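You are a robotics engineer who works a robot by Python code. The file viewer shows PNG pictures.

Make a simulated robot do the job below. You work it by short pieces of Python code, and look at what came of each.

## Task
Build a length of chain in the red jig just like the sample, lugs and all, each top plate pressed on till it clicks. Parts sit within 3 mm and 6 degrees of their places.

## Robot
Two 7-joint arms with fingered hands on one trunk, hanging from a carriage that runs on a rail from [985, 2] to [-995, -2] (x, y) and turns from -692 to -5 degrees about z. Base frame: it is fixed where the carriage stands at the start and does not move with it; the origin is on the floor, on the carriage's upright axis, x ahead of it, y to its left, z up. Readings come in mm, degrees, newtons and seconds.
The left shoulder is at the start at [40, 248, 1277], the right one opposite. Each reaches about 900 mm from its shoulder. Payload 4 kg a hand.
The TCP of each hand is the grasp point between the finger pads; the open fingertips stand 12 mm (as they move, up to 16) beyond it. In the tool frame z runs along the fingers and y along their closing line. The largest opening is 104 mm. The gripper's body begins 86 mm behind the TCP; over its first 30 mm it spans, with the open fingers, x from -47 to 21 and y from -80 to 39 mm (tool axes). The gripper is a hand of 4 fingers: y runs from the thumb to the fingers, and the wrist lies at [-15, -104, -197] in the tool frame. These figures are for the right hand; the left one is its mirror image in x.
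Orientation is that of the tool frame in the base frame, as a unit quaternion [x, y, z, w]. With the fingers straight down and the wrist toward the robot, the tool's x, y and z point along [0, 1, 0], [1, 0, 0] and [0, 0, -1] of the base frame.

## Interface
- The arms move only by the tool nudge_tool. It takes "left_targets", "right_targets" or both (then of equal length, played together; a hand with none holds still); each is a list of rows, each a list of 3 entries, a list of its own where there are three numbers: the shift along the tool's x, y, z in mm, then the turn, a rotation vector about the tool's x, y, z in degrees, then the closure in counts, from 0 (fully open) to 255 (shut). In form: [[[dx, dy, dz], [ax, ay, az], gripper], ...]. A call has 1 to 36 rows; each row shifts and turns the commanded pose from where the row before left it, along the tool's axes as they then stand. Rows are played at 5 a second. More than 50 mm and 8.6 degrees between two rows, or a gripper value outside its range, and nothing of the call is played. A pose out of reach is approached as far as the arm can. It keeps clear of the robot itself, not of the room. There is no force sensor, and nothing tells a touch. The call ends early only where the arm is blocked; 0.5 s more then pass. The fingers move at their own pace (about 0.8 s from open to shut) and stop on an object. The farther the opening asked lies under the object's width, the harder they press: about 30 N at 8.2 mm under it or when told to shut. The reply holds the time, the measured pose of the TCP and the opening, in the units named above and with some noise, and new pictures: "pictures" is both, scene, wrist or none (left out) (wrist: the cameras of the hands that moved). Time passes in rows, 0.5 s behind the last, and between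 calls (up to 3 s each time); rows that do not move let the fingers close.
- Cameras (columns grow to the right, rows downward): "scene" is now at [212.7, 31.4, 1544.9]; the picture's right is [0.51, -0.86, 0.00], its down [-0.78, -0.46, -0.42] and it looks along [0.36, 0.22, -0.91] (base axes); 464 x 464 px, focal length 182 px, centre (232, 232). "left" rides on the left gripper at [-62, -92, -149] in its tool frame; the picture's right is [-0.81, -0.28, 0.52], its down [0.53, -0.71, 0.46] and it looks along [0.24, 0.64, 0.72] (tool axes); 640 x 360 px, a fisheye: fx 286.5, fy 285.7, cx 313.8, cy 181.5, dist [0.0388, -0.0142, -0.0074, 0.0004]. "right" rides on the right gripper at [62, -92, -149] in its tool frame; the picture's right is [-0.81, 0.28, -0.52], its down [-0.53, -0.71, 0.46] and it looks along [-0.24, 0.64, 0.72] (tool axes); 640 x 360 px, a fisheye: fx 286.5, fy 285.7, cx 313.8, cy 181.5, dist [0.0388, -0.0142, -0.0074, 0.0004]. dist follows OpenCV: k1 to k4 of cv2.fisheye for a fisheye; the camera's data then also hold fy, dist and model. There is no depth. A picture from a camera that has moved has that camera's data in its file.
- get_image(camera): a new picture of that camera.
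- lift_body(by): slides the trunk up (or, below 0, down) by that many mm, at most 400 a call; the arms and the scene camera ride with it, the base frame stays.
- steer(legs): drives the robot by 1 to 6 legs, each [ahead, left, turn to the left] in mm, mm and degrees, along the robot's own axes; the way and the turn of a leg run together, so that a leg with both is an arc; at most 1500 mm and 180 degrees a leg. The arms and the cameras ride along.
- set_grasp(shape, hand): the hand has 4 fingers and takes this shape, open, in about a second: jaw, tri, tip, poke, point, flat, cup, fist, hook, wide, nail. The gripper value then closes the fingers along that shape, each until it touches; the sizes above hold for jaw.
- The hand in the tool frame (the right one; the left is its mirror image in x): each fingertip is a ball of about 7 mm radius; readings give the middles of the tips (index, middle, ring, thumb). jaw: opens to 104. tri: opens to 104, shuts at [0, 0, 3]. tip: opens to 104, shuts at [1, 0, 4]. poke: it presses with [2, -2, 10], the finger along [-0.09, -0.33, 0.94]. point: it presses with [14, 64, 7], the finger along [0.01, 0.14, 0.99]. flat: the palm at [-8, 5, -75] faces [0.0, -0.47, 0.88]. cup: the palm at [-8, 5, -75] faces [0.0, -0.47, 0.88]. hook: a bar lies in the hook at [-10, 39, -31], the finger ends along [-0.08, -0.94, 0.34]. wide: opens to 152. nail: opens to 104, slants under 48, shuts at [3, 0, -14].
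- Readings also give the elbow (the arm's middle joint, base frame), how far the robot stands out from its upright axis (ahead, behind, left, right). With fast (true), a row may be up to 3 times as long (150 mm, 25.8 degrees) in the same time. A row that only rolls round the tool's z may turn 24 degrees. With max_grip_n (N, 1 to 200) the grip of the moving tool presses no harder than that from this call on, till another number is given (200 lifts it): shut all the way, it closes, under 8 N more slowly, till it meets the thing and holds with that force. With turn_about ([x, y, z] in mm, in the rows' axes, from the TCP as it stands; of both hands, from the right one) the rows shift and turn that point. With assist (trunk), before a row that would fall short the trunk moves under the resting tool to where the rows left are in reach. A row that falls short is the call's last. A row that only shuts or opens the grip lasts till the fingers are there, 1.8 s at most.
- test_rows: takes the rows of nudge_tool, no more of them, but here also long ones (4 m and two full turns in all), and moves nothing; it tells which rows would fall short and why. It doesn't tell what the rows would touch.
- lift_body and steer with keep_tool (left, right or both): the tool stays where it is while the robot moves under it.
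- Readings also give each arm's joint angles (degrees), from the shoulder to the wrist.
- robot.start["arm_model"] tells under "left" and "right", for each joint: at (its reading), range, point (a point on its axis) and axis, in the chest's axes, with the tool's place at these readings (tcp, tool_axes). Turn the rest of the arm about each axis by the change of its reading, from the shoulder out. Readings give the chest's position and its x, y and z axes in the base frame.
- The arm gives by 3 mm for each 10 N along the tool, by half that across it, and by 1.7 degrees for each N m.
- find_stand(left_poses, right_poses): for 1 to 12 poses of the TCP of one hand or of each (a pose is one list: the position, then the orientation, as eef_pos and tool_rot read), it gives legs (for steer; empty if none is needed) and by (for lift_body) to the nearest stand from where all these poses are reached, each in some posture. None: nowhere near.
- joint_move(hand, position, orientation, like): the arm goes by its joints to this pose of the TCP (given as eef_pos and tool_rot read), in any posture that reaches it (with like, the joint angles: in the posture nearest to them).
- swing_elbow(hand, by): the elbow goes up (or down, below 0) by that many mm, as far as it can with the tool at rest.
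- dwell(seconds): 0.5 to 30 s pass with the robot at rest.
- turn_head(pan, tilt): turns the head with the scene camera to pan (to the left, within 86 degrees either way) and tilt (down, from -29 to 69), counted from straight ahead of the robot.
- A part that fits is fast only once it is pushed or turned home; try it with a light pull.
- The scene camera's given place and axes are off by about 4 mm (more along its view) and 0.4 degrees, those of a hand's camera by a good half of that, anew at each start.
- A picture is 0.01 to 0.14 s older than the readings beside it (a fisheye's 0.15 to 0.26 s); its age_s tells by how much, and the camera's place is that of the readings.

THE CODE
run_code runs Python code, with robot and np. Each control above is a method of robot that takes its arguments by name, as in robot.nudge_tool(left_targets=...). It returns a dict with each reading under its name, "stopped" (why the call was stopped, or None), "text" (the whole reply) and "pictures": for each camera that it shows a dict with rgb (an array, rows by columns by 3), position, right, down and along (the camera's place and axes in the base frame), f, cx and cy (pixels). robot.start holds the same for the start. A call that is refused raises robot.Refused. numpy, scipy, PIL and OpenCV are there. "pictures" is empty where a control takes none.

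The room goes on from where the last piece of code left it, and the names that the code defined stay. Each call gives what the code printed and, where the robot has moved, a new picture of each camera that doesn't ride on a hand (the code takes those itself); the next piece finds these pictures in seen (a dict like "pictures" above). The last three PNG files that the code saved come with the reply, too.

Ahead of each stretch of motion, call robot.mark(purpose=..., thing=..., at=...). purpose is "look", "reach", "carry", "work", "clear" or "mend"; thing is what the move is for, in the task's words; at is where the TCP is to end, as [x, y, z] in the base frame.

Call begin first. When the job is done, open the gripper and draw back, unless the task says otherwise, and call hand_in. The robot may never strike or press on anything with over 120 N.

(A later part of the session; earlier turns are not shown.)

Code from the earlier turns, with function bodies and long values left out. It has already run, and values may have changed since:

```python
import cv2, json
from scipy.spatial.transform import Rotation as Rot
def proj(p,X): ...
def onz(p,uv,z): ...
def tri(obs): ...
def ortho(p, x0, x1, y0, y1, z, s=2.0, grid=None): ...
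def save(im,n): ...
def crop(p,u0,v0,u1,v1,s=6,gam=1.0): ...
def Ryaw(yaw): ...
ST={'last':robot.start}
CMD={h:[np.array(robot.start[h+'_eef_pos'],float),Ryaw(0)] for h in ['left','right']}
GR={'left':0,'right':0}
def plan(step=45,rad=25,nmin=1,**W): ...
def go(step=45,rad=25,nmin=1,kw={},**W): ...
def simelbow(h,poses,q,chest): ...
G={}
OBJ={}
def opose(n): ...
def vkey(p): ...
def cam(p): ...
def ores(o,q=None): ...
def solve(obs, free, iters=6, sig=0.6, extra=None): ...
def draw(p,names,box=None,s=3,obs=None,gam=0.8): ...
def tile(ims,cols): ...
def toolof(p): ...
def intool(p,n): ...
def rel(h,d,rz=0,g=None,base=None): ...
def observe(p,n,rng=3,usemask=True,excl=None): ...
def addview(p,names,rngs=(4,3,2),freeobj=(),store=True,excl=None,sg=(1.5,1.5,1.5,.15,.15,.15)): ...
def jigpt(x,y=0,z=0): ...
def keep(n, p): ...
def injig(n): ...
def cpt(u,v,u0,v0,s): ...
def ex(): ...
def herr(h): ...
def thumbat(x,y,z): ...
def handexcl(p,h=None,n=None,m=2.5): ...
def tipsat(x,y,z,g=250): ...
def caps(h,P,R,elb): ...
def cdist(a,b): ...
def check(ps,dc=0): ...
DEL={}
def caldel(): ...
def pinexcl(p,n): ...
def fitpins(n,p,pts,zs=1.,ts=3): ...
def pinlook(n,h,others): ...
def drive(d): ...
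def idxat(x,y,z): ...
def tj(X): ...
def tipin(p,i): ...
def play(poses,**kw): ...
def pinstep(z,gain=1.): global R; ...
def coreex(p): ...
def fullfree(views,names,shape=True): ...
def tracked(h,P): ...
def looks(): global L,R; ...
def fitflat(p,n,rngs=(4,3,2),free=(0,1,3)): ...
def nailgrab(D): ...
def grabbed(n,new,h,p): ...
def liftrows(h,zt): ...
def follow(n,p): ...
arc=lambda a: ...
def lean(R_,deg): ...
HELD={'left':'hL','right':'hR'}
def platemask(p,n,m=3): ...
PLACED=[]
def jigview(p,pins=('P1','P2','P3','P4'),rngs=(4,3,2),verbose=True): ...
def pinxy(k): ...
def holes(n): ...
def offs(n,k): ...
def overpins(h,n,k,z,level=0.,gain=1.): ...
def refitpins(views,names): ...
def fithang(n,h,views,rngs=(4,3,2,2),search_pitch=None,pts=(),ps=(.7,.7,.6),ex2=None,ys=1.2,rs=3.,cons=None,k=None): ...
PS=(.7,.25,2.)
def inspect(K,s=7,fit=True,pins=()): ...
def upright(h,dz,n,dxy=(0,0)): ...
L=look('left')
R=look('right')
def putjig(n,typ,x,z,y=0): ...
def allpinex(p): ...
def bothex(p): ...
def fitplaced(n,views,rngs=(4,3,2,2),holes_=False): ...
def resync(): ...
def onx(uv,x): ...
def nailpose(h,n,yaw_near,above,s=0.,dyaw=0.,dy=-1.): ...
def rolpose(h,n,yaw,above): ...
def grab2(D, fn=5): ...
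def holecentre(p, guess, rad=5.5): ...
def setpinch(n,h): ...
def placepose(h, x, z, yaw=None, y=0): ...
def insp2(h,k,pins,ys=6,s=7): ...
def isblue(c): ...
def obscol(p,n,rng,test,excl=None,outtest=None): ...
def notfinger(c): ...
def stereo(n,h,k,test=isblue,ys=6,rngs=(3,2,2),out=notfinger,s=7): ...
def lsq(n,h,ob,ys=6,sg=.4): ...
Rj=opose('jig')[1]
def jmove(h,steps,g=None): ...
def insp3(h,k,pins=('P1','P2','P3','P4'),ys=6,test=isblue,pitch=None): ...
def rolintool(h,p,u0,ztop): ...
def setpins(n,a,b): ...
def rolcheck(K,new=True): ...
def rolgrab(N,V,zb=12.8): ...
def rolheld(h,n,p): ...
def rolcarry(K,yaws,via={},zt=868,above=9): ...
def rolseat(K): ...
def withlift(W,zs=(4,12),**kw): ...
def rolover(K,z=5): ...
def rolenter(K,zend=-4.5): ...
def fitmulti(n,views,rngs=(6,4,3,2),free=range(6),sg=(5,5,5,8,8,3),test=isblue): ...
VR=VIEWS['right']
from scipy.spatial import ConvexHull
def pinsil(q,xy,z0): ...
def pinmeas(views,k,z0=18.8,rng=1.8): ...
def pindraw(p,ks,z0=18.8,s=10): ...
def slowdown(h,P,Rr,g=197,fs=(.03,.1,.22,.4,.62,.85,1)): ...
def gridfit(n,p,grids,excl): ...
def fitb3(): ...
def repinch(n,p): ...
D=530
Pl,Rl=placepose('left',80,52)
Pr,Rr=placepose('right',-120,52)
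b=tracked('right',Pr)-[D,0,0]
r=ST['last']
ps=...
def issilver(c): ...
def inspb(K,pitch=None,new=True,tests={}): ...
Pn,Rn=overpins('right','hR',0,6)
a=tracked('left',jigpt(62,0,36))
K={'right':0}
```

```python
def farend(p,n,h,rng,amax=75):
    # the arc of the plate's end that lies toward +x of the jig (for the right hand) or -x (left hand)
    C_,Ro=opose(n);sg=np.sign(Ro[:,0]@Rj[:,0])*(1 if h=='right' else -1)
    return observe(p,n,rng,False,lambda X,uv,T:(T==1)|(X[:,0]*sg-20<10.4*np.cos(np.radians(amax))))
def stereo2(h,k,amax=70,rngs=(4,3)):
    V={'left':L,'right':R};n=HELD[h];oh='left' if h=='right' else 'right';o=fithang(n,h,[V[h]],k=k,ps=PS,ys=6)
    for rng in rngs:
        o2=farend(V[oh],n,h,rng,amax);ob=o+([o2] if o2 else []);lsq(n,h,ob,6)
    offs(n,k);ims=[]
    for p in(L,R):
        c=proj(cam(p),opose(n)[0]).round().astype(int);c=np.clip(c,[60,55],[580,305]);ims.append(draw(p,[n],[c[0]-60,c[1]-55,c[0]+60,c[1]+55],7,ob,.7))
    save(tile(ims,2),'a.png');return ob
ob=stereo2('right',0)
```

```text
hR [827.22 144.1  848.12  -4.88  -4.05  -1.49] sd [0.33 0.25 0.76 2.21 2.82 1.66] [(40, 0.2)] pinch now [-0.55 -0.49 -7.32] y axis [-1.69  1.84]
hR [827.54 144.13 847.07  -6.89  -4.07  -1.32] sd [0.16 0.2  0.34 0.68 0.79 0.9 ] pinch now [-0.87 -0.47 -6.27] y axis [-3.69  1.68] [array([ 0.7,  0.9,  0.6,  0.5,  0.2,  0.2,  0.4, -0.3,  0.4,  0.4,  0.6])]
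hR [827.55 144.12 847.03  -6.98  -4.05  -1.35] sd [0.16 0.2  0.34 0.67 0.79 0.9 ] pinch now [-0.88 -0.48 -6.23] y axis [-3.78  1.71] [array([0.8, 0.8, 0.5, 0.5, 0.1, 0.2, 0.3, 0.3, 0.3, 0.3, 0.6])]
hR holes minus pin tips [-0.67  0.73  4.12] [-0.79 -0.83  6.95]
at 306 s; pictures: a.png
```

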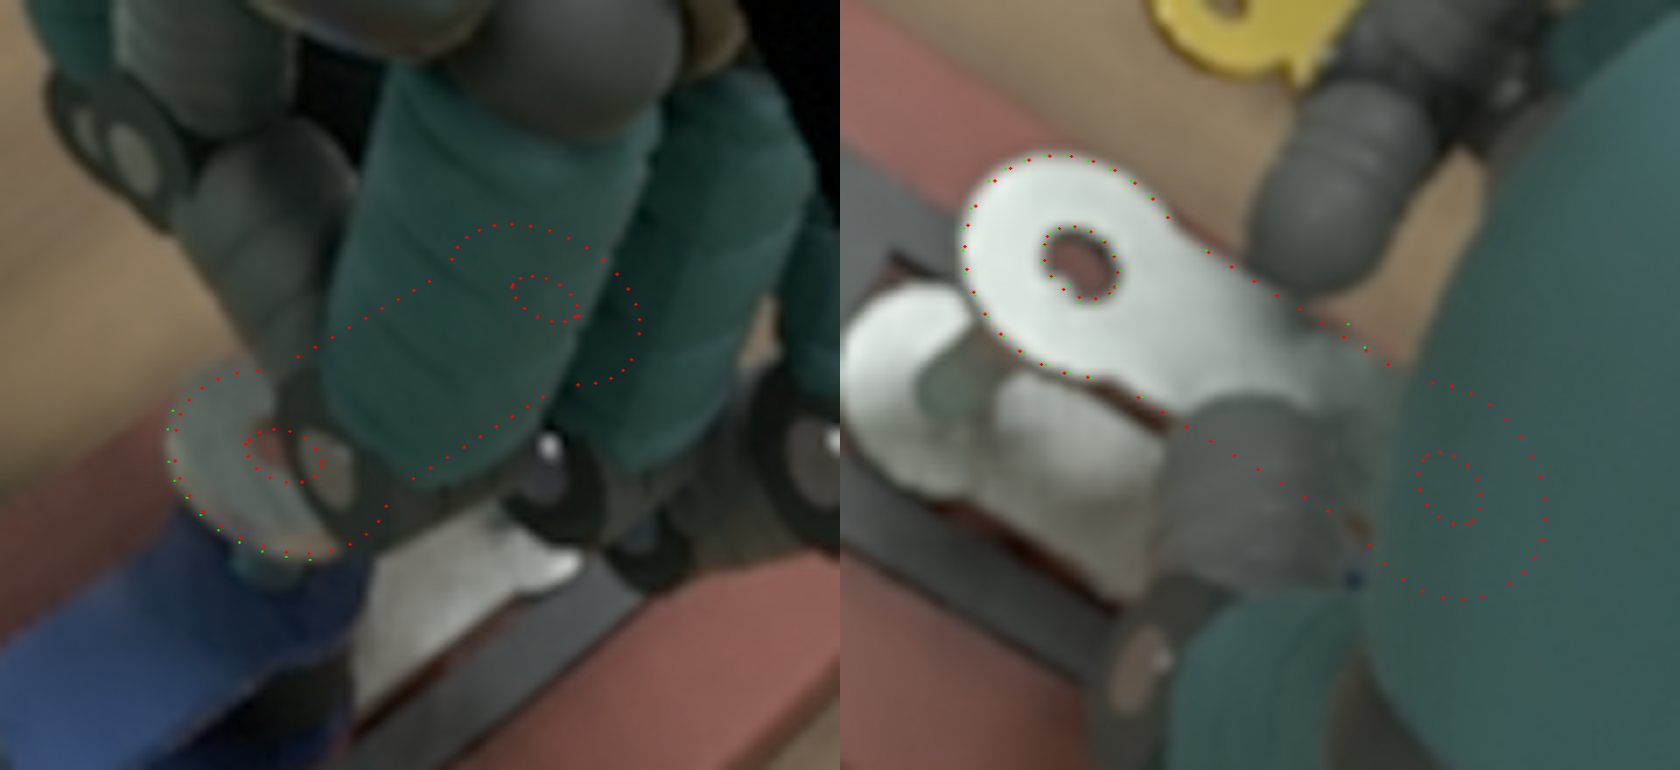

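```python
P0,R0=CMD['right'];c=opose('hR')[0];Q=Rot.from_euler('z',1.1,degrees=True).as_matrix();Pn=c+Q@(P0-c)-herr('right')*0+Rj@[.85,.05,0]
play({'right':[(Pn+[0,0,z],Q@R0,255) for z in(-2,-4.5,-7,-9)]})
looks()
for p in(L,R): jigview(p,('P1','P4'),verbose=False)
follow('hR',R);ob=stereo2('right',0);print(tj(toolof(R)[0]),ST['last']['right_finger_gap'])
```

```text
right t 307.3 pos [830.  144.5 832.4] err [ 5.06 -5.26  2.23] yaw 87.8 rerr [0.35 0.11 0.01] gap 11.9 elb [739.4, -295.1, 1085.3] q [34.7, 12.4, -83.4, 92.0, 45.2, -49.0, -15.3]
hR [828.56 143.42 838.3   -5.02   1.6   -0.26] sd [0.43 0.25 0.6  2.22 2.81 2.2 ] [(25, 0.12)] pinch now [-0.27 -0.5  -6.43] y axis [-3.04  0.58]
hR [828.73 143.19 838.64  -6.11  -0.24  -2.89] sd [0.2  0.22 0.36 0.75 0.91 1.44] pinch now [-0.41 -0.67 -6.78] y axis [-4.15  3.21] [array([ 0.5,  1. ,  1. , -0.3, -0.4, -0.9, -1. , -1.2,  1.4,  1.3,  1.3])]
hR [828.81 143.18 838.57  -7.04  -1.16  -1.81] sd [0.19 0.23 0.37 0.73 0.9  1.41] pinch now [-0.47 -0.71 -6.71] y axis [-5.1   2.13] [array([ 0.1,  0.4,  0.8,  0.1, -0.1, -0.3, -0.6, -0.4, -0.8,  2.2,  2.2])]
hR holes minus pin tips [ 0.62 -0.06 -3.33] [ 0.59 -1.67 -2.52]
[-120.13    0.73   19.37] 11.8
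at 308 s; pictures: scene, a.png
```

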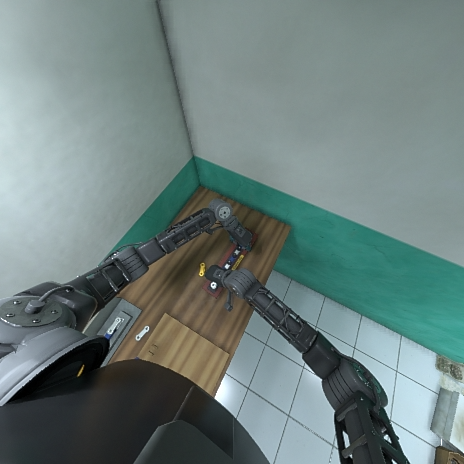

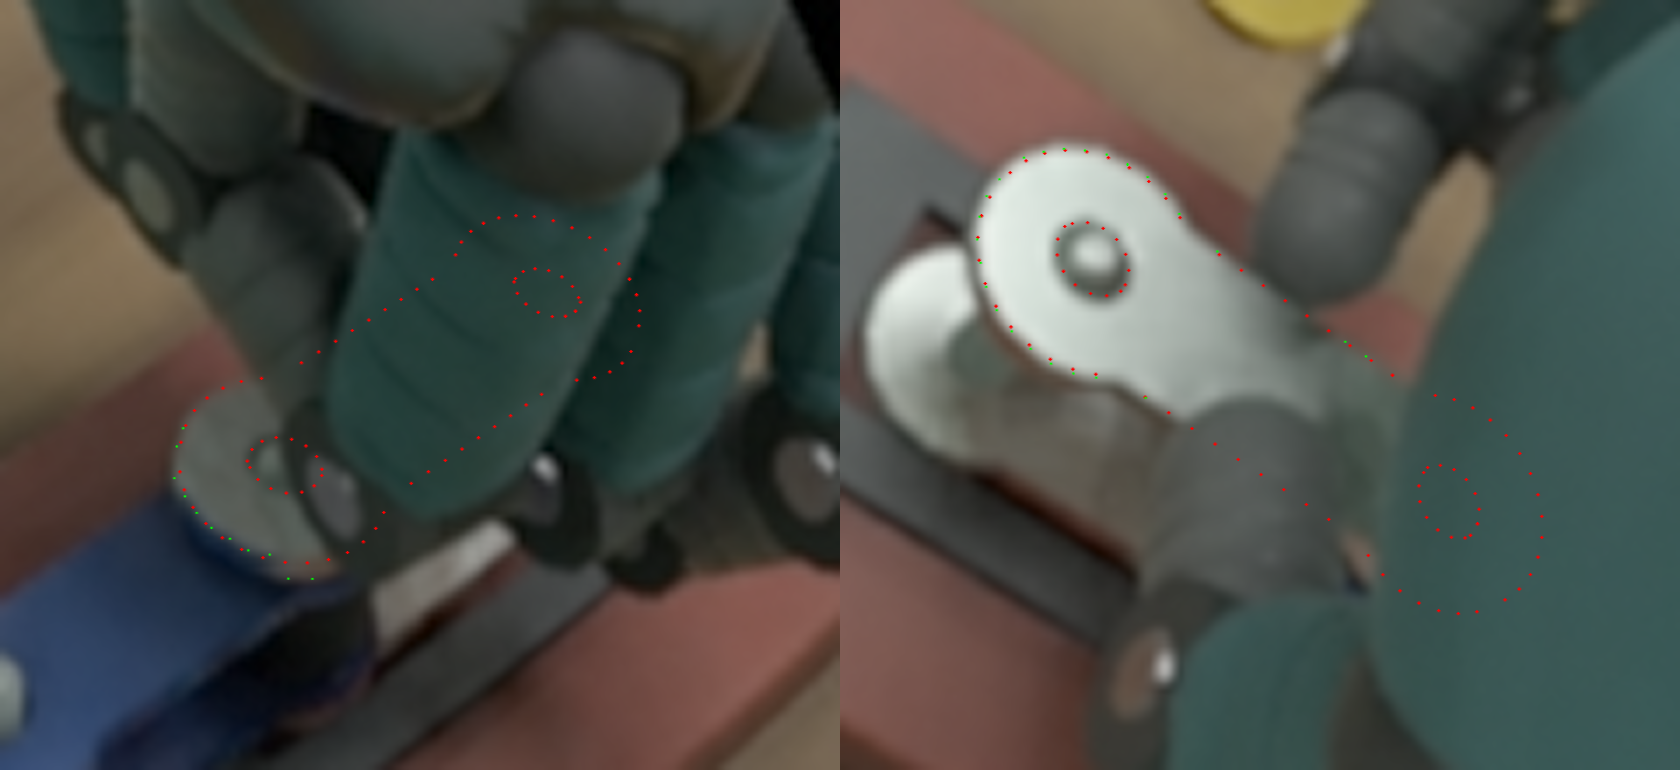

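```python
robot.mark(purpose='clear',thing='plain top plate on pins 0 and 1',at=(CMD['right'][0]+[0,0,25]).tolist())
Pe,Re=CMD['right'];play({'right':[(Pe,Re,205),(Pe+[0,0,1],Re,200),(Pe+[0,0,9],Re,200),(Pe+[0,0,24],Re,197)]})
HELD['right']=None;putjig('T1','top',-120.3,24.8,.5);PLACED.append('T1')
looks()
for p in(L,R): jigview(p,('P4',),verbose=False)
ob=fitplaced('T1',[L,R])
save(tile([draw(L,['T1'],[500,60,620,170],7,ob,.7),draw(R,['T1'],[215,170,335,280],7,ob,.7)],2),'a.png')
D=-530
Pr,Rr=nailpose('right','b2',9,55);b=tracked('right',Pr)-[D,0,0];Pl=np.array([490.,190,885]);Rl=Ryaw(-50);a=tracked('left',Pl)-[D,0,0]
ps=plan(42,30,left=[(a,Rl,197)],right=[(b+[0,-60,14],Ryaw(40),197),(b,Rr,197)]);check(ps)
```

```text
right t 309.6 pos [827.7 146.3 855.5] err [ 2.76 -3.46  1.33] yaw 87.8 rerr [0.35 0.11 0.01] gap 23.5 elb [744.0, -298.1, 1082.7] q [35.6, 13.0, -82.6, 95.8, 44.9, -51.9, -13.2]
T1 jig (array([-120.04,   -0.03,   25.15]), np.float64(-1.684595399247229), array([-1.23,  1.51])) sd [0.28 0.19 0.31 0.67 1.06 2.67] [(30, 0.4), (26, 0.13)]
left q [  6.  28. -17. 101.  48. -66. -32.] elb [628.0, 392.0, 1060.0] max elbow y 392.0 ikerr 0.0
right q [ 22. -23. -85.  65. -16. -81.  79.] elb [676.0, -92.0, 1081.0] max elbow y -92.0 ikerr 0.0
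rows 11 clear [ 76.  68.  60.  54.  49.  47.  47.  38.  13.  -6. -13.]
right hand would fall short: row 10, 11 (row 10: the arm would meet the robot's body; short by 14.0 mm and 7.0 degrees; no clear posture reaches the last pose from here; it does with the tool turned by [15.0, 2.0, 0.0] degrees about the base axes; with assist the robot looks for a place from which the rows are in reach)
at 310 s; pictures: scene, a.png
```

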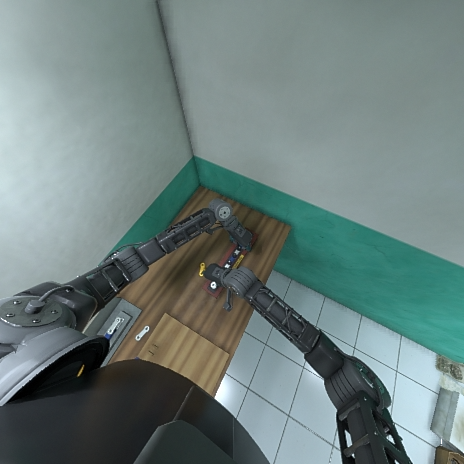

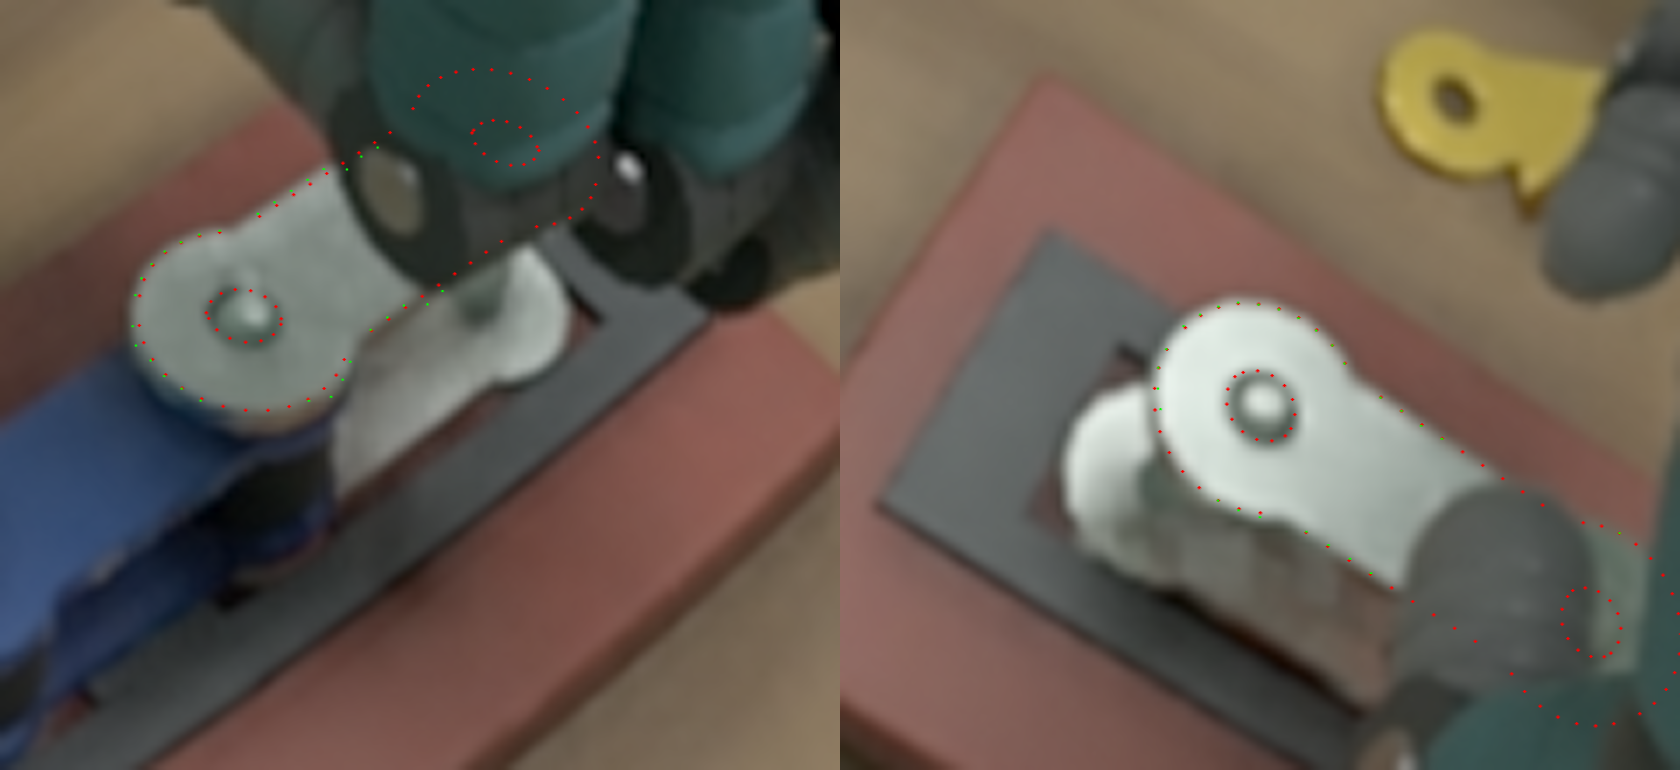

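```python
D=-560
Pl,Rl=nailpose('left','b2',9,55);a=tracked('left',Pl)-[D,0,0];Pr=np.array([470.,110,872]);Rr=Ryaw(55);b=tracked('right',Pr)-[D,0,0]
ps=plan(42,30,left=[(np.array([1000,200,880.]),Ryaw(-55),197),(np.array([920,270,875.]),Ryaw(-15),197),(a,Rl,197)],right=[(np.array([830,90,878.]),Ryaw(80),197),(np.array([900,50,880.]),Ryaw(68),197),(b,Rr,197)]);check(ps)
```

```text
left q [-38.   4.   5. 129.   1. -55.   8.] elb [391.0, 274.0, 1073.0] max elbow y 404.0 ikerr 0.0
right q [ 40.   9. -68.  77.  37. -51.   6.] elb [785.0, -271.0, 1106.0] max elbow y -271.0 ikerr 0.0
rows 14 clear [ 80.  84.  90.  92.  91.  86.  82.  81.  84.  95. 111. 134. 150. 155.]
every row is in reach
at 310 s; pictures: scene
```

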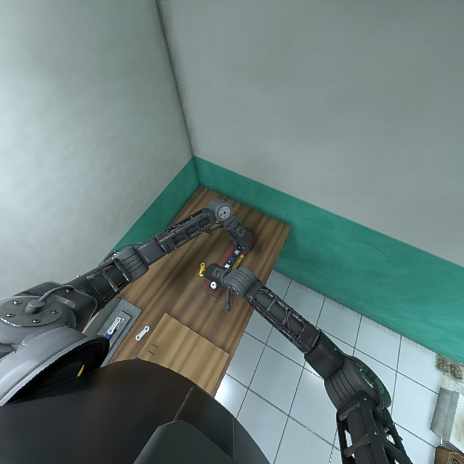

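```python
ps=plan(42,30,left=[(np.array([1005,165,880.]),Ryaw(-50),197),(np.array([940,240,875.]),Ryaw(-8),197),(a,Rl,197)],right=[(np.array([825,85,878.]),Ryaw(80),197),(np.array([890,35,880.]),Ryaw(68),197),(b,Rr,197)]);check(ps)
r=ST['last'];E,_=simelbow('left',ps['left'],np.array(r['left_joint angles']),np.array(r['chest position']));assert max(e[0][1] for e in E)<398
robot.mark(purpose='mend',thing='dropped blue plate, and the last blue plate',at=Pl.tolist())
play(ps);drive(D);looks()
save(np.vstack([L['rgb'],R['rgb']]),'a.png')
```

```text
left q [-38.   7.   4. 129.   1. -55.  12.] elb [390.0, 291.0, 1075.0] max elbow y 381.0 ikerr 0.0
right q [ 40.   9. -68.  77.  37. -51.   6.] elb [785.0, -271.0, 1106.0] max elbow y -271.0 ikerr 0.0
rows 14 clear [ 79.  80.  81.  81.  82.  80.  73.  63.  58.  61.  75. 110. 141. 155.]
every row is in reach
left t 313.3 pos [847.2 287.9 853.5] err [-0.87 -1.09 -1.06] yaw 8.7 rerr [ 0.52 -0.45  0.01] gap 23.1 elb [392.4, 329.5, 1089.2] q [-41.7, 12.6, 3.2, 130.3, -1.5, -53.0, 21.1]
right t 313.3 pos [1032.1  110.4  872.9] err [ 4.3  -4.37  2.69] yaw 55.3 rerr [ 0.47 -0.03  0.31] gap 23.5 elb [776.1, -270.1, 1106.8] q [41.0, 7.2, -68.4, 75.3, 39.0, -50.2, 2.5]
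chest [-47.0, -0.3, 1346.7] [557.0, 215.0, 380.0, 338.0]
left t 316.9 pos [272.6 286.5 852.6] err [-0.85 -2.66 -1.96] yaw 8.8 rerr [ 0.34 -0.14 -0.08] gap 23.1 elb [-182.8, 324.1, 1088.6] q [-41.5, 12.6, 3.1, 130.3, -1.5, -53.2, 21.0]
right t 316.9 pos [458.  112.7 873.5] err [ 4.3  -2.78  3.29] yaw 55.6 rerr [ 0.47 -0.03  0.39] gap 23.5 elb [206.2, -269.4, 1109.1] q [41.0, 7.2, -68.4, 75.2, 39.0, -50.2, 2.5]
at 317 s; pictures: scene, a.png
```

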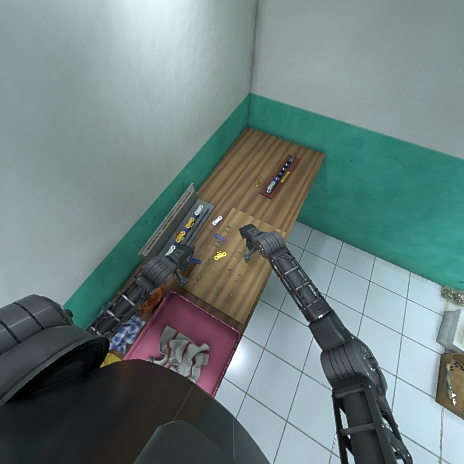

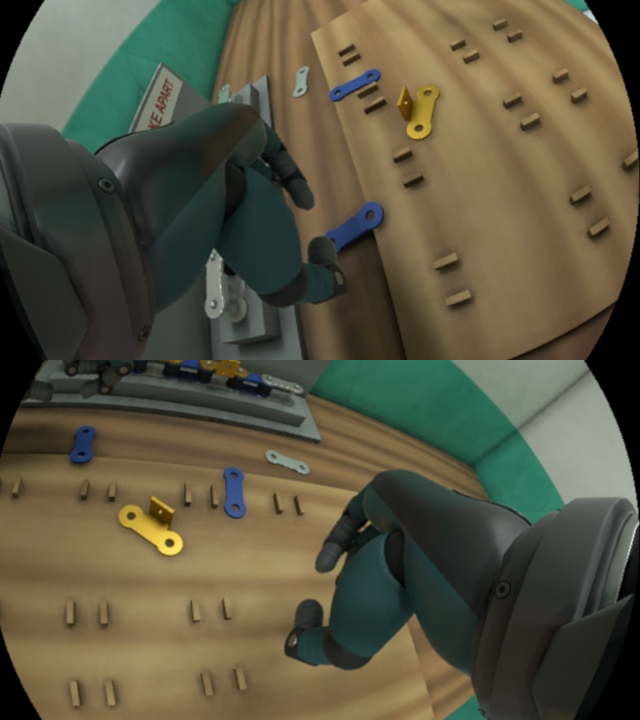

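```python
addview(L,['b2','g1','t2'],store=False);addview(R,['b2','g1','t2'],store=False)
A_,B_=onz(cam(R),(234,113),811),onz(cam(R),(235,148),811);G['b3'][:]=[*((A_+B_)[:2]/2),0,np.degrees(np.arctan2(*(A_-B_)[1::-1])),0,0];print(G['b3'])
ob=fitmulti('b3',[L,R]);G['b3'][[2,4,5]]=0;ob=fitmulti('b3',[L,R],free=(0,1,3))
save(tile([ortho(cam(R),370,530,170,300,815,5,10),ortho(cam(L),370,530,170,300,815,5,10)],2),'a.png')
```

```text
v_left92 [-1.2   0.17  0.33 -0.16 -0.04  0.07] {'b2': (59, 0.16), 'g1': (81, 0.15), 't2': (90, 0.15)}
v_right99 [-0.58 -0.47  0.84 -0.17 -0.02  0.05] {'b2': (90, 0.24), 'g1': (81, 0.1), 't2': (90, 0.12)}
[442.81 237.15   0.    85.69   0.     0.  ]
b3 [442.61 236.58  -0.49  87.35  -0.39  -3.84] sd [0.18 0.18 0.22 0.48 0.48 1.4 ] [('l', 92, 78, 0.16), ('r', 99, 90, 0.22)]
b3 [442.32 236.4    0.    87.07   0.     0.  ] sd [0.11 0.15 0.39] [('l', 92, 76, 0.34), ('r', 99, 90, 0.29)]
at 317 s; pictures: a.png
```

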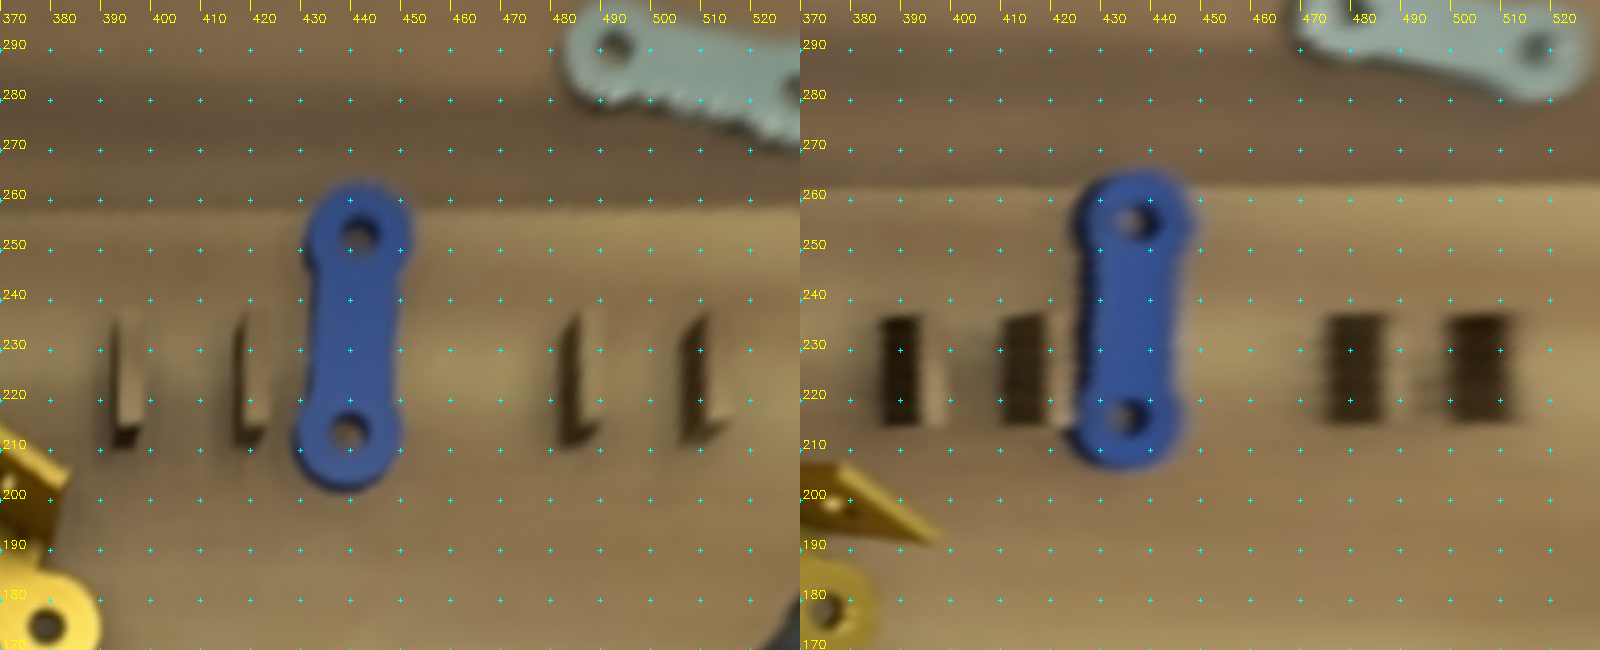

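```python
for n_,p in(('L',L),('R',R)):
    print(n_,proj(cam(p),opose('g1')[0]))
V53=VR[53];V91=VR[91]
ims=[]
BX={}
for i,p in enumerate((L,R,V53,V91)):
    c=proj(cam(p),opose('g1')[0]+[4,6,8]).round().astype(int);BX[i]=(c[0]-45,c[1]-40);ims.append(crop(p,c[0]-45,c[1]-40,c[0]+45,c[1]+40,9,.7))
print(BX);save(tile(ims,2),'a.png')
```

```text
L [423.48 110.44]
R [149.43 169.85]
{0: (np.int64(368), np.int64(65)), 1: (np.int64(110), np.int64(119)), 2: (np.int64(119), np.int64(163)), 3: (np.int64(109), np.int64(142))}
at 317 s; pictures: a.png
```

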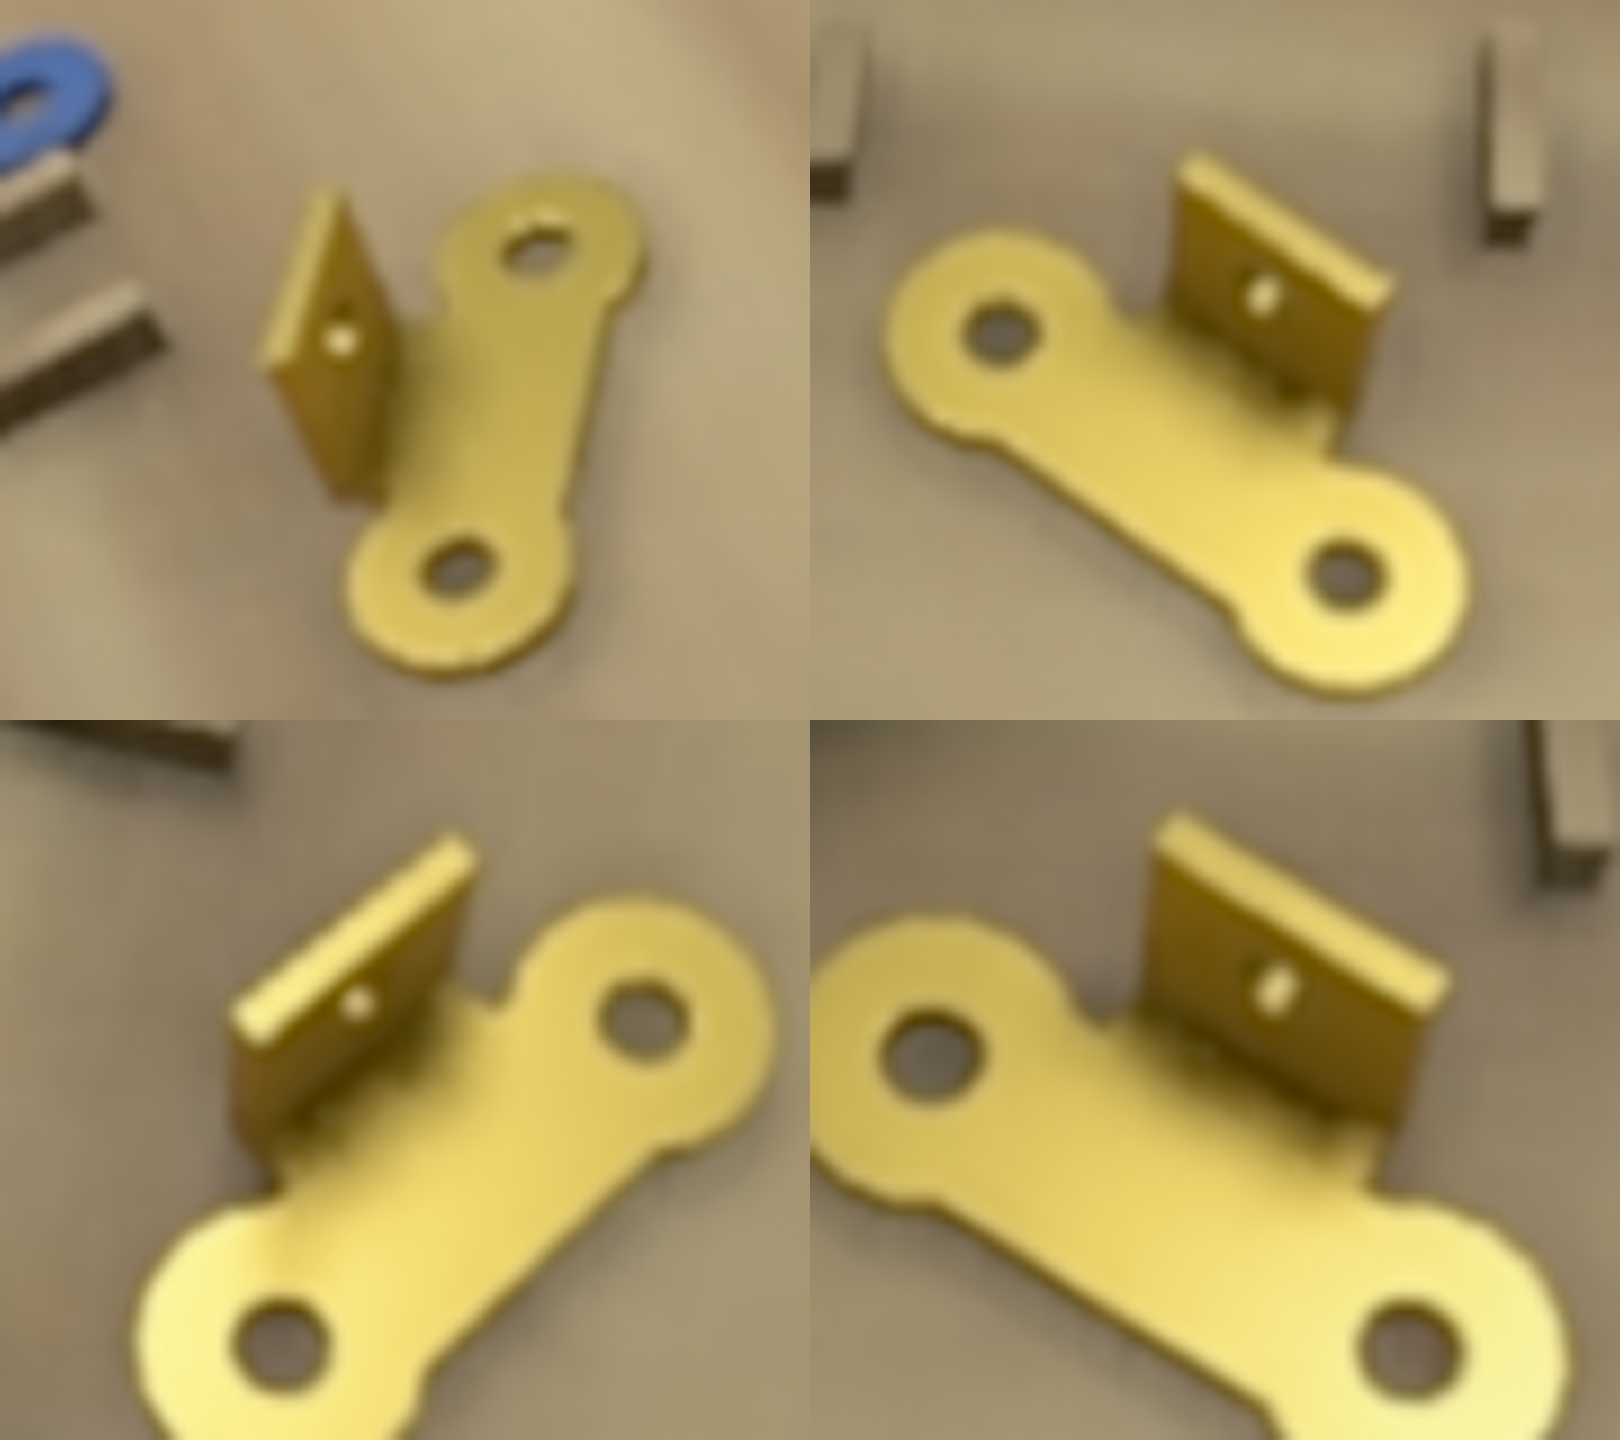

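```python
PV=(L,R,V53,V91);OFF={0:(0,0),1:(810,0),2:(0,720),3:(810,720)}
def T3(pts):
    X,e=tri([(cam(PV[i]),cpt(u_-OFF[i][0],v_-OFF[i][1],*BX[i],9)) for i,(u_,v_) in pts.items()]);C_,Ro=opose('g1');return Ro.T@(X-C_),e
print('inner top -x',T3({0:(282,370),1:(1178,177),2:(258,1044),3:(1153,845)}))
print('inner top +x',T3({0:(343,190),1:(1377,312),2:(479,862),3:(1428,1014)}))
print('outer top -x',T3({0:(260,362),1:(1196,150),2:(230,1016),3:(1178,812)}))
print('outer top +x',T3({0:(322,182),1:(1394,280),2:(452,831),3:(1451,977)}))
print('hole',T3({0:(341,328),1:(1258,288),2:(352,992),3:(1270,982)}))
```

```text
inner top -x (array([-10.95,  13.56,  19.61]), [0.5, 0.2, 0.5, 0.0])
inner top +x (array([11.16, 13.16, 20.23]), [0.1, 0.1, 0.0, 0.1])
outer top -x (array([-10.98,  15.97,  20.61]), [0.1, 0.2, 0.2, 0.3])
outer top +x (array([11.  , 15.57, 21.61]), [0.8, 0.4, 0.4, 0.2])
hole (array([-0.46, 13.08, 13.06]), [0.2, 0.4, 0.7, 0.1])
at 317 s; pictures: none, as the robot has not moved
```

```python
LUG=np.array([0,14.5,14.])
def lugpose(h,n,yaw_near,above):
    C_,Ro=opose(n);a=G[n][3]+90;a=a+180*round((yaw_near-a)/180);Rr=Ryaw(a)
    return C_+Ro@LUG-Rr@(np.array([0,0,3.3+above])+DEL[h]*[1,1,0]),Rr
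Pr,Rr=lugpose('right','g1',55,20);Pl,Rl=nailpose('left','b2',9,11,dy=0)
robot.mark(purpose='reach',thing='gold lug plate and leaning blue plate',at=Pr.tolist())
r=robot.set_grasp(shape='tri',hand='right');ST['last']=r;GR['right']=0
a=tracked('left',Pl);b=tracked('right',Pr)
ps=plan(22,15,left=[(a+[0,0,22],Rl,197),(a,Rl,197)],right=[(b+[8,-6,18],Rr,190),(b,Rr,190)]);check(ps)
play(ps);looks()
addview(L,['b2','g1','t2','b3'],store=False);addview(R,['g1','t2','b3'],store=False)
o2=fitflat(L,'b2');print('b2 in tool',intool(L,'b2')[0]-DEL['left'],intool(L,'b2')[1],ST['last']['left_fingertips'])
def luginT(p,n,h): P_,Rt=toolof(p);C_,Ro=opose(n);return Rt.T@(C_+Ro@LUG-P_)-DEL[h]
o=fitflat(R,'g1');print('lug in tool',luginT(R,'g1','right'),intool(R,'g1')[1],ST['last']['right_fingertips'])
save(tile([draw(L,['b2'],[280,160,420,300],6,[o2]),draw(R,['g1'],[220,160,360,300],6,[o])],2),'a.png')
```

```text
left q [-34.  13.   0. 120.  -1. -50.  20.] elb [-161.0, 320.0, 1069.0] max elbow y 326.0 ikerr 0.0
right q [ 34.  -2. -73.  74.  21. -52.  18.] elb [179.0, -208.0, 1082.0] max elbow y -208.0 ikerr 0.0
rows 8 clear [142. 119.  97.  76.  56.  40.  27.  22.]
every row is in reach
left t 320.6 pos [288.6 287.  810.9] err [-2.28 -1.14 -0.98] yaw 8.8 rerr [ 0.34 -0.14  0.09] gap 23.1 elb [-163.3, 319.2, 1075.2] q [-36.9, 11.7, 1.5, 121.3, -2.8, -48.8, 21.1]
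right t 320.6 pos [373. 203. 847.] err [ 4.69 -3.58  4.38] yaw 55.0 rerr [0.51 0.08 0.4 ] gap 25.4 elb [190.6, -216.3, 1096.6] q [38.5, -2.0, -79.0, 73.5, 25.4, -49.4, 20.4]
v_left93 [-0.75  1.33  0.34 -0.15 -0.03  0.  ] {'b2': (39, 0.47), 'g1': (79, 0.18), 't2': (90, 0.17), 'b3': (72, 0.66)}
v_right100 [-1.2  -0.1  -1.48 -0.02  0.05  0.05] {'g1': (56, 0.13)}
b2 [288.63 281.57  -3.56  98.37  10.88   4.07] 52 0.34
b2 in tool [-3.39  0.26  5.36] 0.45184551685566987 [[-1.8, 19.3, -14.3], [9.1, -3.2, -47.0], [24.2, -6.6, -54.8], [-2.5, -19.3, -15.8]]
g1 [363.51 188.58   0.   -35.64   0.     0.  ] 41 0.12
lug in tool [ 0.3  -1.16 22.69] 0.7610690359748276 [[7.6, 20.1, 4.1], [-9.5, 20.4, 3.3], [-24.4, -7.7, -55.3], [-0.4, -21.2, 2.7]]
at 321 s; pictures: scene, a.png
```

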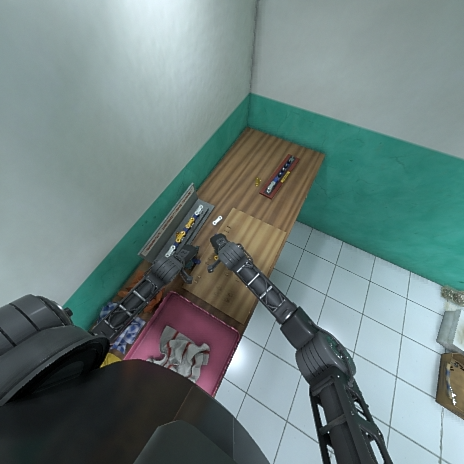

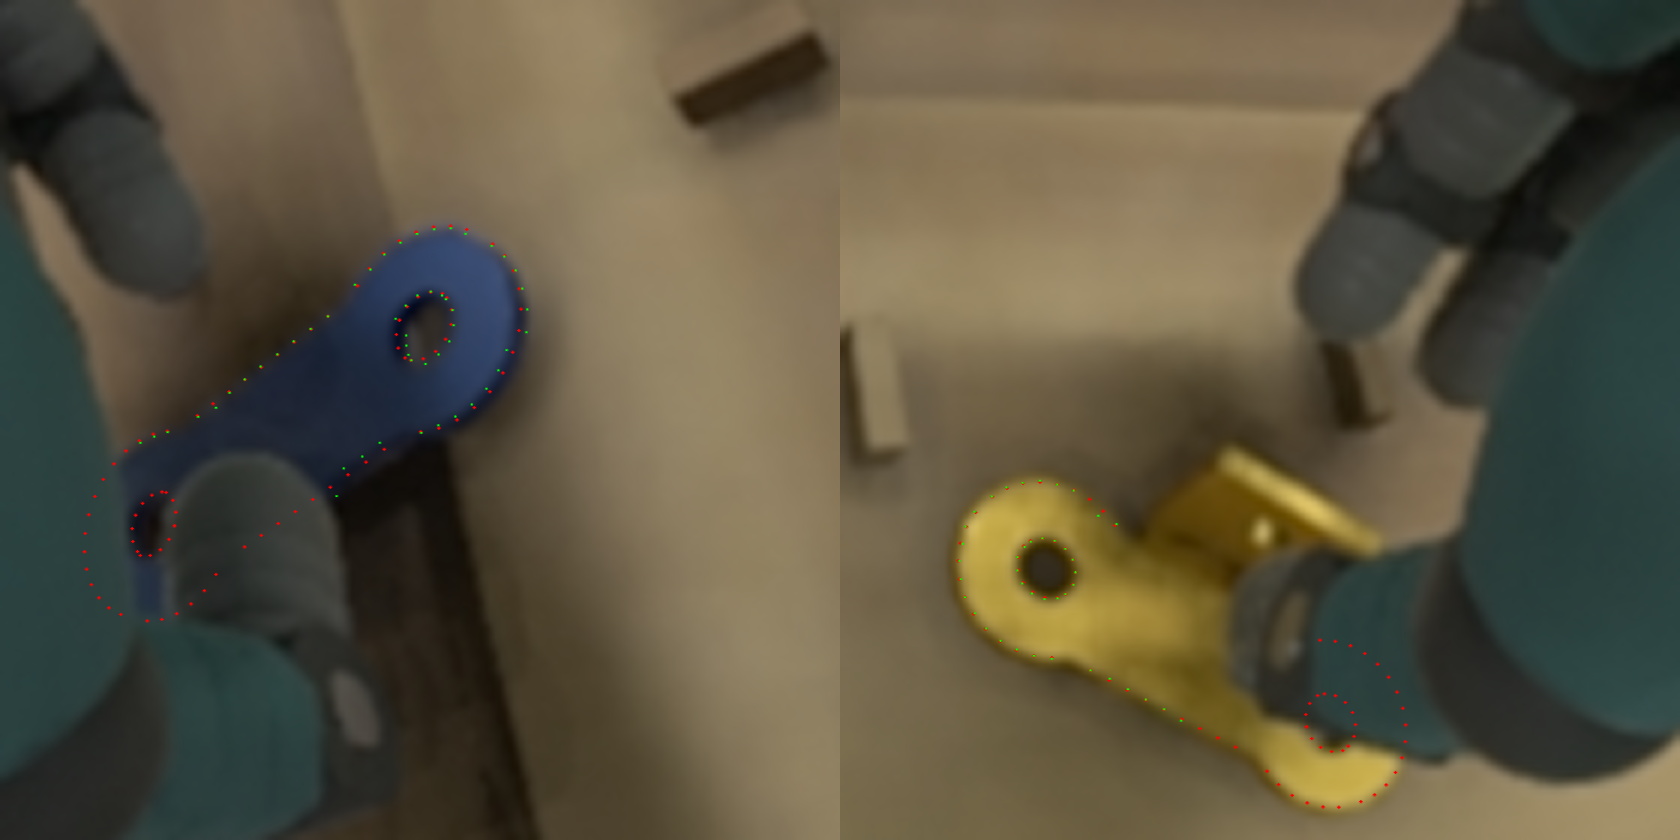

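```python
grab2({'left':([-.3,.6,12.8],0),'right':([.7,-1.2,19.4],0)})
print(ST['last']['left_finger_gap'])
assert ST['last']['left_finger_gap']>7
robot.mark(purpose='work',thing='leaning blue plate, off the board edge',at=(CMD['left'][0]+[-3,19,-4]).tolist())
play({'left':[rel('left',[5,0,.3]),rel('left',[11,0,.7]),rel('left',[17,0,1.]),rel('left',[19,0,3.5]),rel('left',[19,0,4.5]),rel('left',[19,0,3.],g=197)]})
looks();addview(L,['t2','b3'],store=False);addview(R,['t2','b3'],store=False)
OBJ['b2']['s']=0;c=G['b2'].copy();G['b2'][:]=[c[0]-19*.146,c[1]+19*.989,0,c[3],0,0]
o2=fitflat(L,'b2',(7,5,3,2));print('b2 in tool',intool(L,'b2')[0]-DEL['left'],intool(L,'b2')[1],ST['last']['left_fingertips'])
o=fitflat(R,'g1');print('lug in tool',luginT(R,'g1','right'),intool(R,'g1')[1],ST['last']['right_fingertips'])
save(tile([draw(L,['b2'],[280,160,420,300],6,[o2],.6),draw(R,['g1'],[220,160,360,300],6,[o])],2),'a.png')
```

```text
left t 323.3 pos [290.6 287.1 799. ] err [-0.92 -0.84 -0.08] yaw 8.8 rerr [ 0.34 -0.14  0.09] gap 11.4 elb [-159.9, 318.3, 1072.3] q [-36.3, 11.6, 1.3, 119.1, -3.0, -47.1, 21.2]
right t 323.3 pos [372.1 201.3 826.8] err [ 5.06 -4.71  3.58] yaw 55.0 rerr [0.51 0.08 0.4 ] gap 0.5 elb [196.5, -212.8, 1101.8] q [40.2, -2.0, -83.2, 70.6, 26.4, -45.6, 23.3]
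[(11.7, [[-3.1, 11.6, -14.0], [8.7, -3.3, -55.9], [25.0, -6.4, -62.7], [-3.6, -14.7, -15.4]]), (0.0, [[8.7, 5.2, 4.2], [-8.0, 7.1, 4.5], [-24.8, -7.4, -60.9], [0.2, -8.3, 3.4]])]
11.7
left t 325.5 pos [288.  306.2 793.6] err [-0.66 -0.52 -2.48] yaw 8.8 rerr [ 0.5  -0.12  0.09] gap 19.6 elb [-161.9, 331.9, 1076.6] q [-36.9, 13.6, 3.0, 117.9, -0.2, -45.4, 20.7]
v_left95 [ 0.68 -0.23  0.3  -0.04  0.   -0.04] {'t2': (90, 0.15), 'b3': (69, 0.32)}
v_right102 [0. 0. 0. 0. 0. 0.] {}
b2 [289.22 299.87   0.   100.2    0.     0.  ] 49 0.33
b2 in tool [-4.07 -0.27 -7.52] -1.2904503867983266 [[-1.6, 19.1, -13.1], [9.3, -3.9, -47.4], [24.8, -6.9, -56.4], [-1.9, -19.5, -14.9]]
g1 [363.32 186.81   0.   -31.25   0.     0.  ] 39 0.12
lug in tool [-0.45 -0.1   4.86] -3.566529419757444 [[8.7, 5.2, 4.2], [-8.0, 7.1, 4.5], [-25.4, -5.1, -64.2], [0.2, -8.3, 3.4]]
at 326 s; pictures: scene, a.png
```

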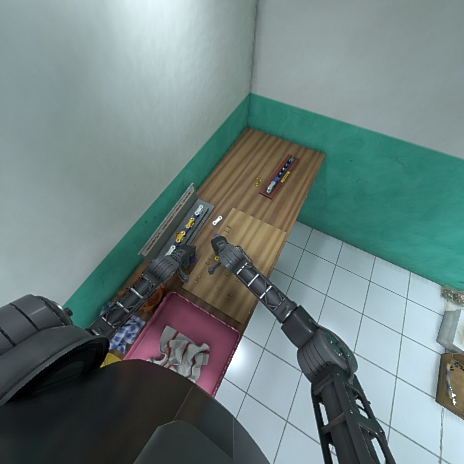

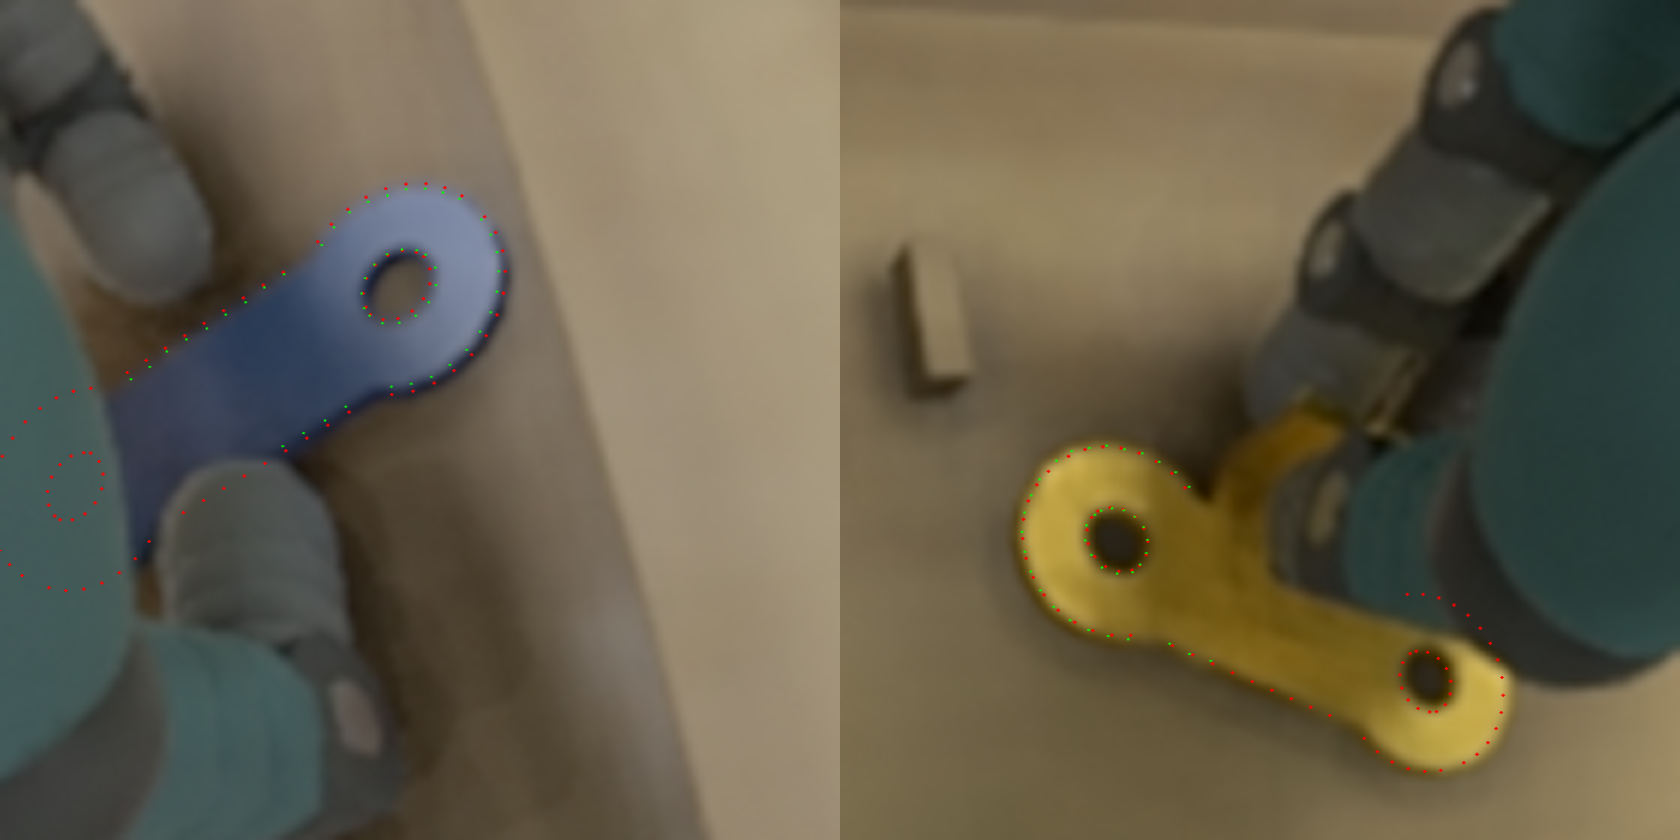

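```python
robot.mark(purpose='reach',thing='blue plate, now flat',at=CMD['left'][0].tolist())
play({'left':[rel('left',[-.6,0,1.3]),rel('left',[-.6,0,1.3]),rel('left',[-.6,0,1.3],g=255)]},max_grip_n=5)
looks();addview(L,['t2','b3'],store=False);cam(R);G[vkey(R)][:]=G[vkey(VR[100])]
o2=fitflat(L,'b2',(4,3,2));print('b2 in tool',intool(L,'b2')[0]-DEL['left'],intool(L,'b2')[1],ST['last']['left_fingertips'],ST['last']['left_finger_gap'])
def lugex(p,n):
    # hides the lug and the thumb
    q=cam(p);C_,Ro=opose(n);P_,Rt=toolof(p) if HELD.get(p['h'])==n or OBJ[n]['s']!=3 else (None,None)
    return None
def isgold(c): return (c[:,0]>c[:,2]*1.55+4)&(c[:,1]>c[:,2]*1.35+2)
def goldobs(p,n,rng):
    q=cam(p);C_,Ro=opose(n);H=proj(q,np.array([[x,y,z] for x in(-12.5,12.5) for y in(9,17) for z in(0,22)])@Ro.T+C_);H=H[ConvexHull(H).vertices].astype(np.float32)
    return obscol(p,n,rng,isgold,lambda X,uv,T:np.array([cv2.pointPolygonTest(H,(float(a),float(b)),True)>-2 for a,b in uv]))
for rng in(3,2): o=goldobs(R,'g1',rng);solve([o],{'g1':([0,1,3],None,3)},2)
print(G['g1'],len(o['uv']),np.median(np.abs(ores(o))),luginT(R,'g1','right'))
save(tile([draw(L,['b2'],[290,170,390,270],8,[o2],.6),draw(R,['g1'],[240,205,340,305],8,[o])],2),'a.png')
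```

```text
left t 327.1 pos [289.5 305.1 793. ] err [ 0.75 -1.03 -1.78] yaw 8.9 rerr [ 0.51 -0.29  0.25] gap 13.4 elb [-159.9, 329.0, 1076.6] q [-36.8, 13.5, 2.9, 117.7, -0.2, -45.2, 20.7]
v_left96 [ 0.7  -1.    0.16  0.03 -0.04 -0.1 ] {'t2': (90, 0.24), 'b3': (67, 0.55)}
b2 [287.92 299.82   0.    99.16   0.     0.  ] 43 0.3
b2 in tool [-4.51 -0.06 -8.09] -0.3386428023626422 [[-4.4, 12.9, -14.6], [8.6, -4.0, -51.4], [25.2, -8.1, -59.2], [-2.6, -15.2, -14.8]] 12.6
Traceback (most recent call last):
  File "code170", line 13, in <module>
    for rng in(3,2): o=goldobs(R,'g1',rng);solve([o],{'g1':([0,1,3],None,3)},2)
                                           ~~~~~^^^^^^^^^^^^^^^^^^^^^^^^^^^^^^^
  File "code10", line 100, in solve
    deps=[{o['n'],shkey(o['n']),'zs','mount_'+o['p']['h'],vkey(o['p'])} for o in obs]
           ~^^^^^
TypeError: 'NoneType' object is not subscriptable
at 328 s; pictures: scene
```

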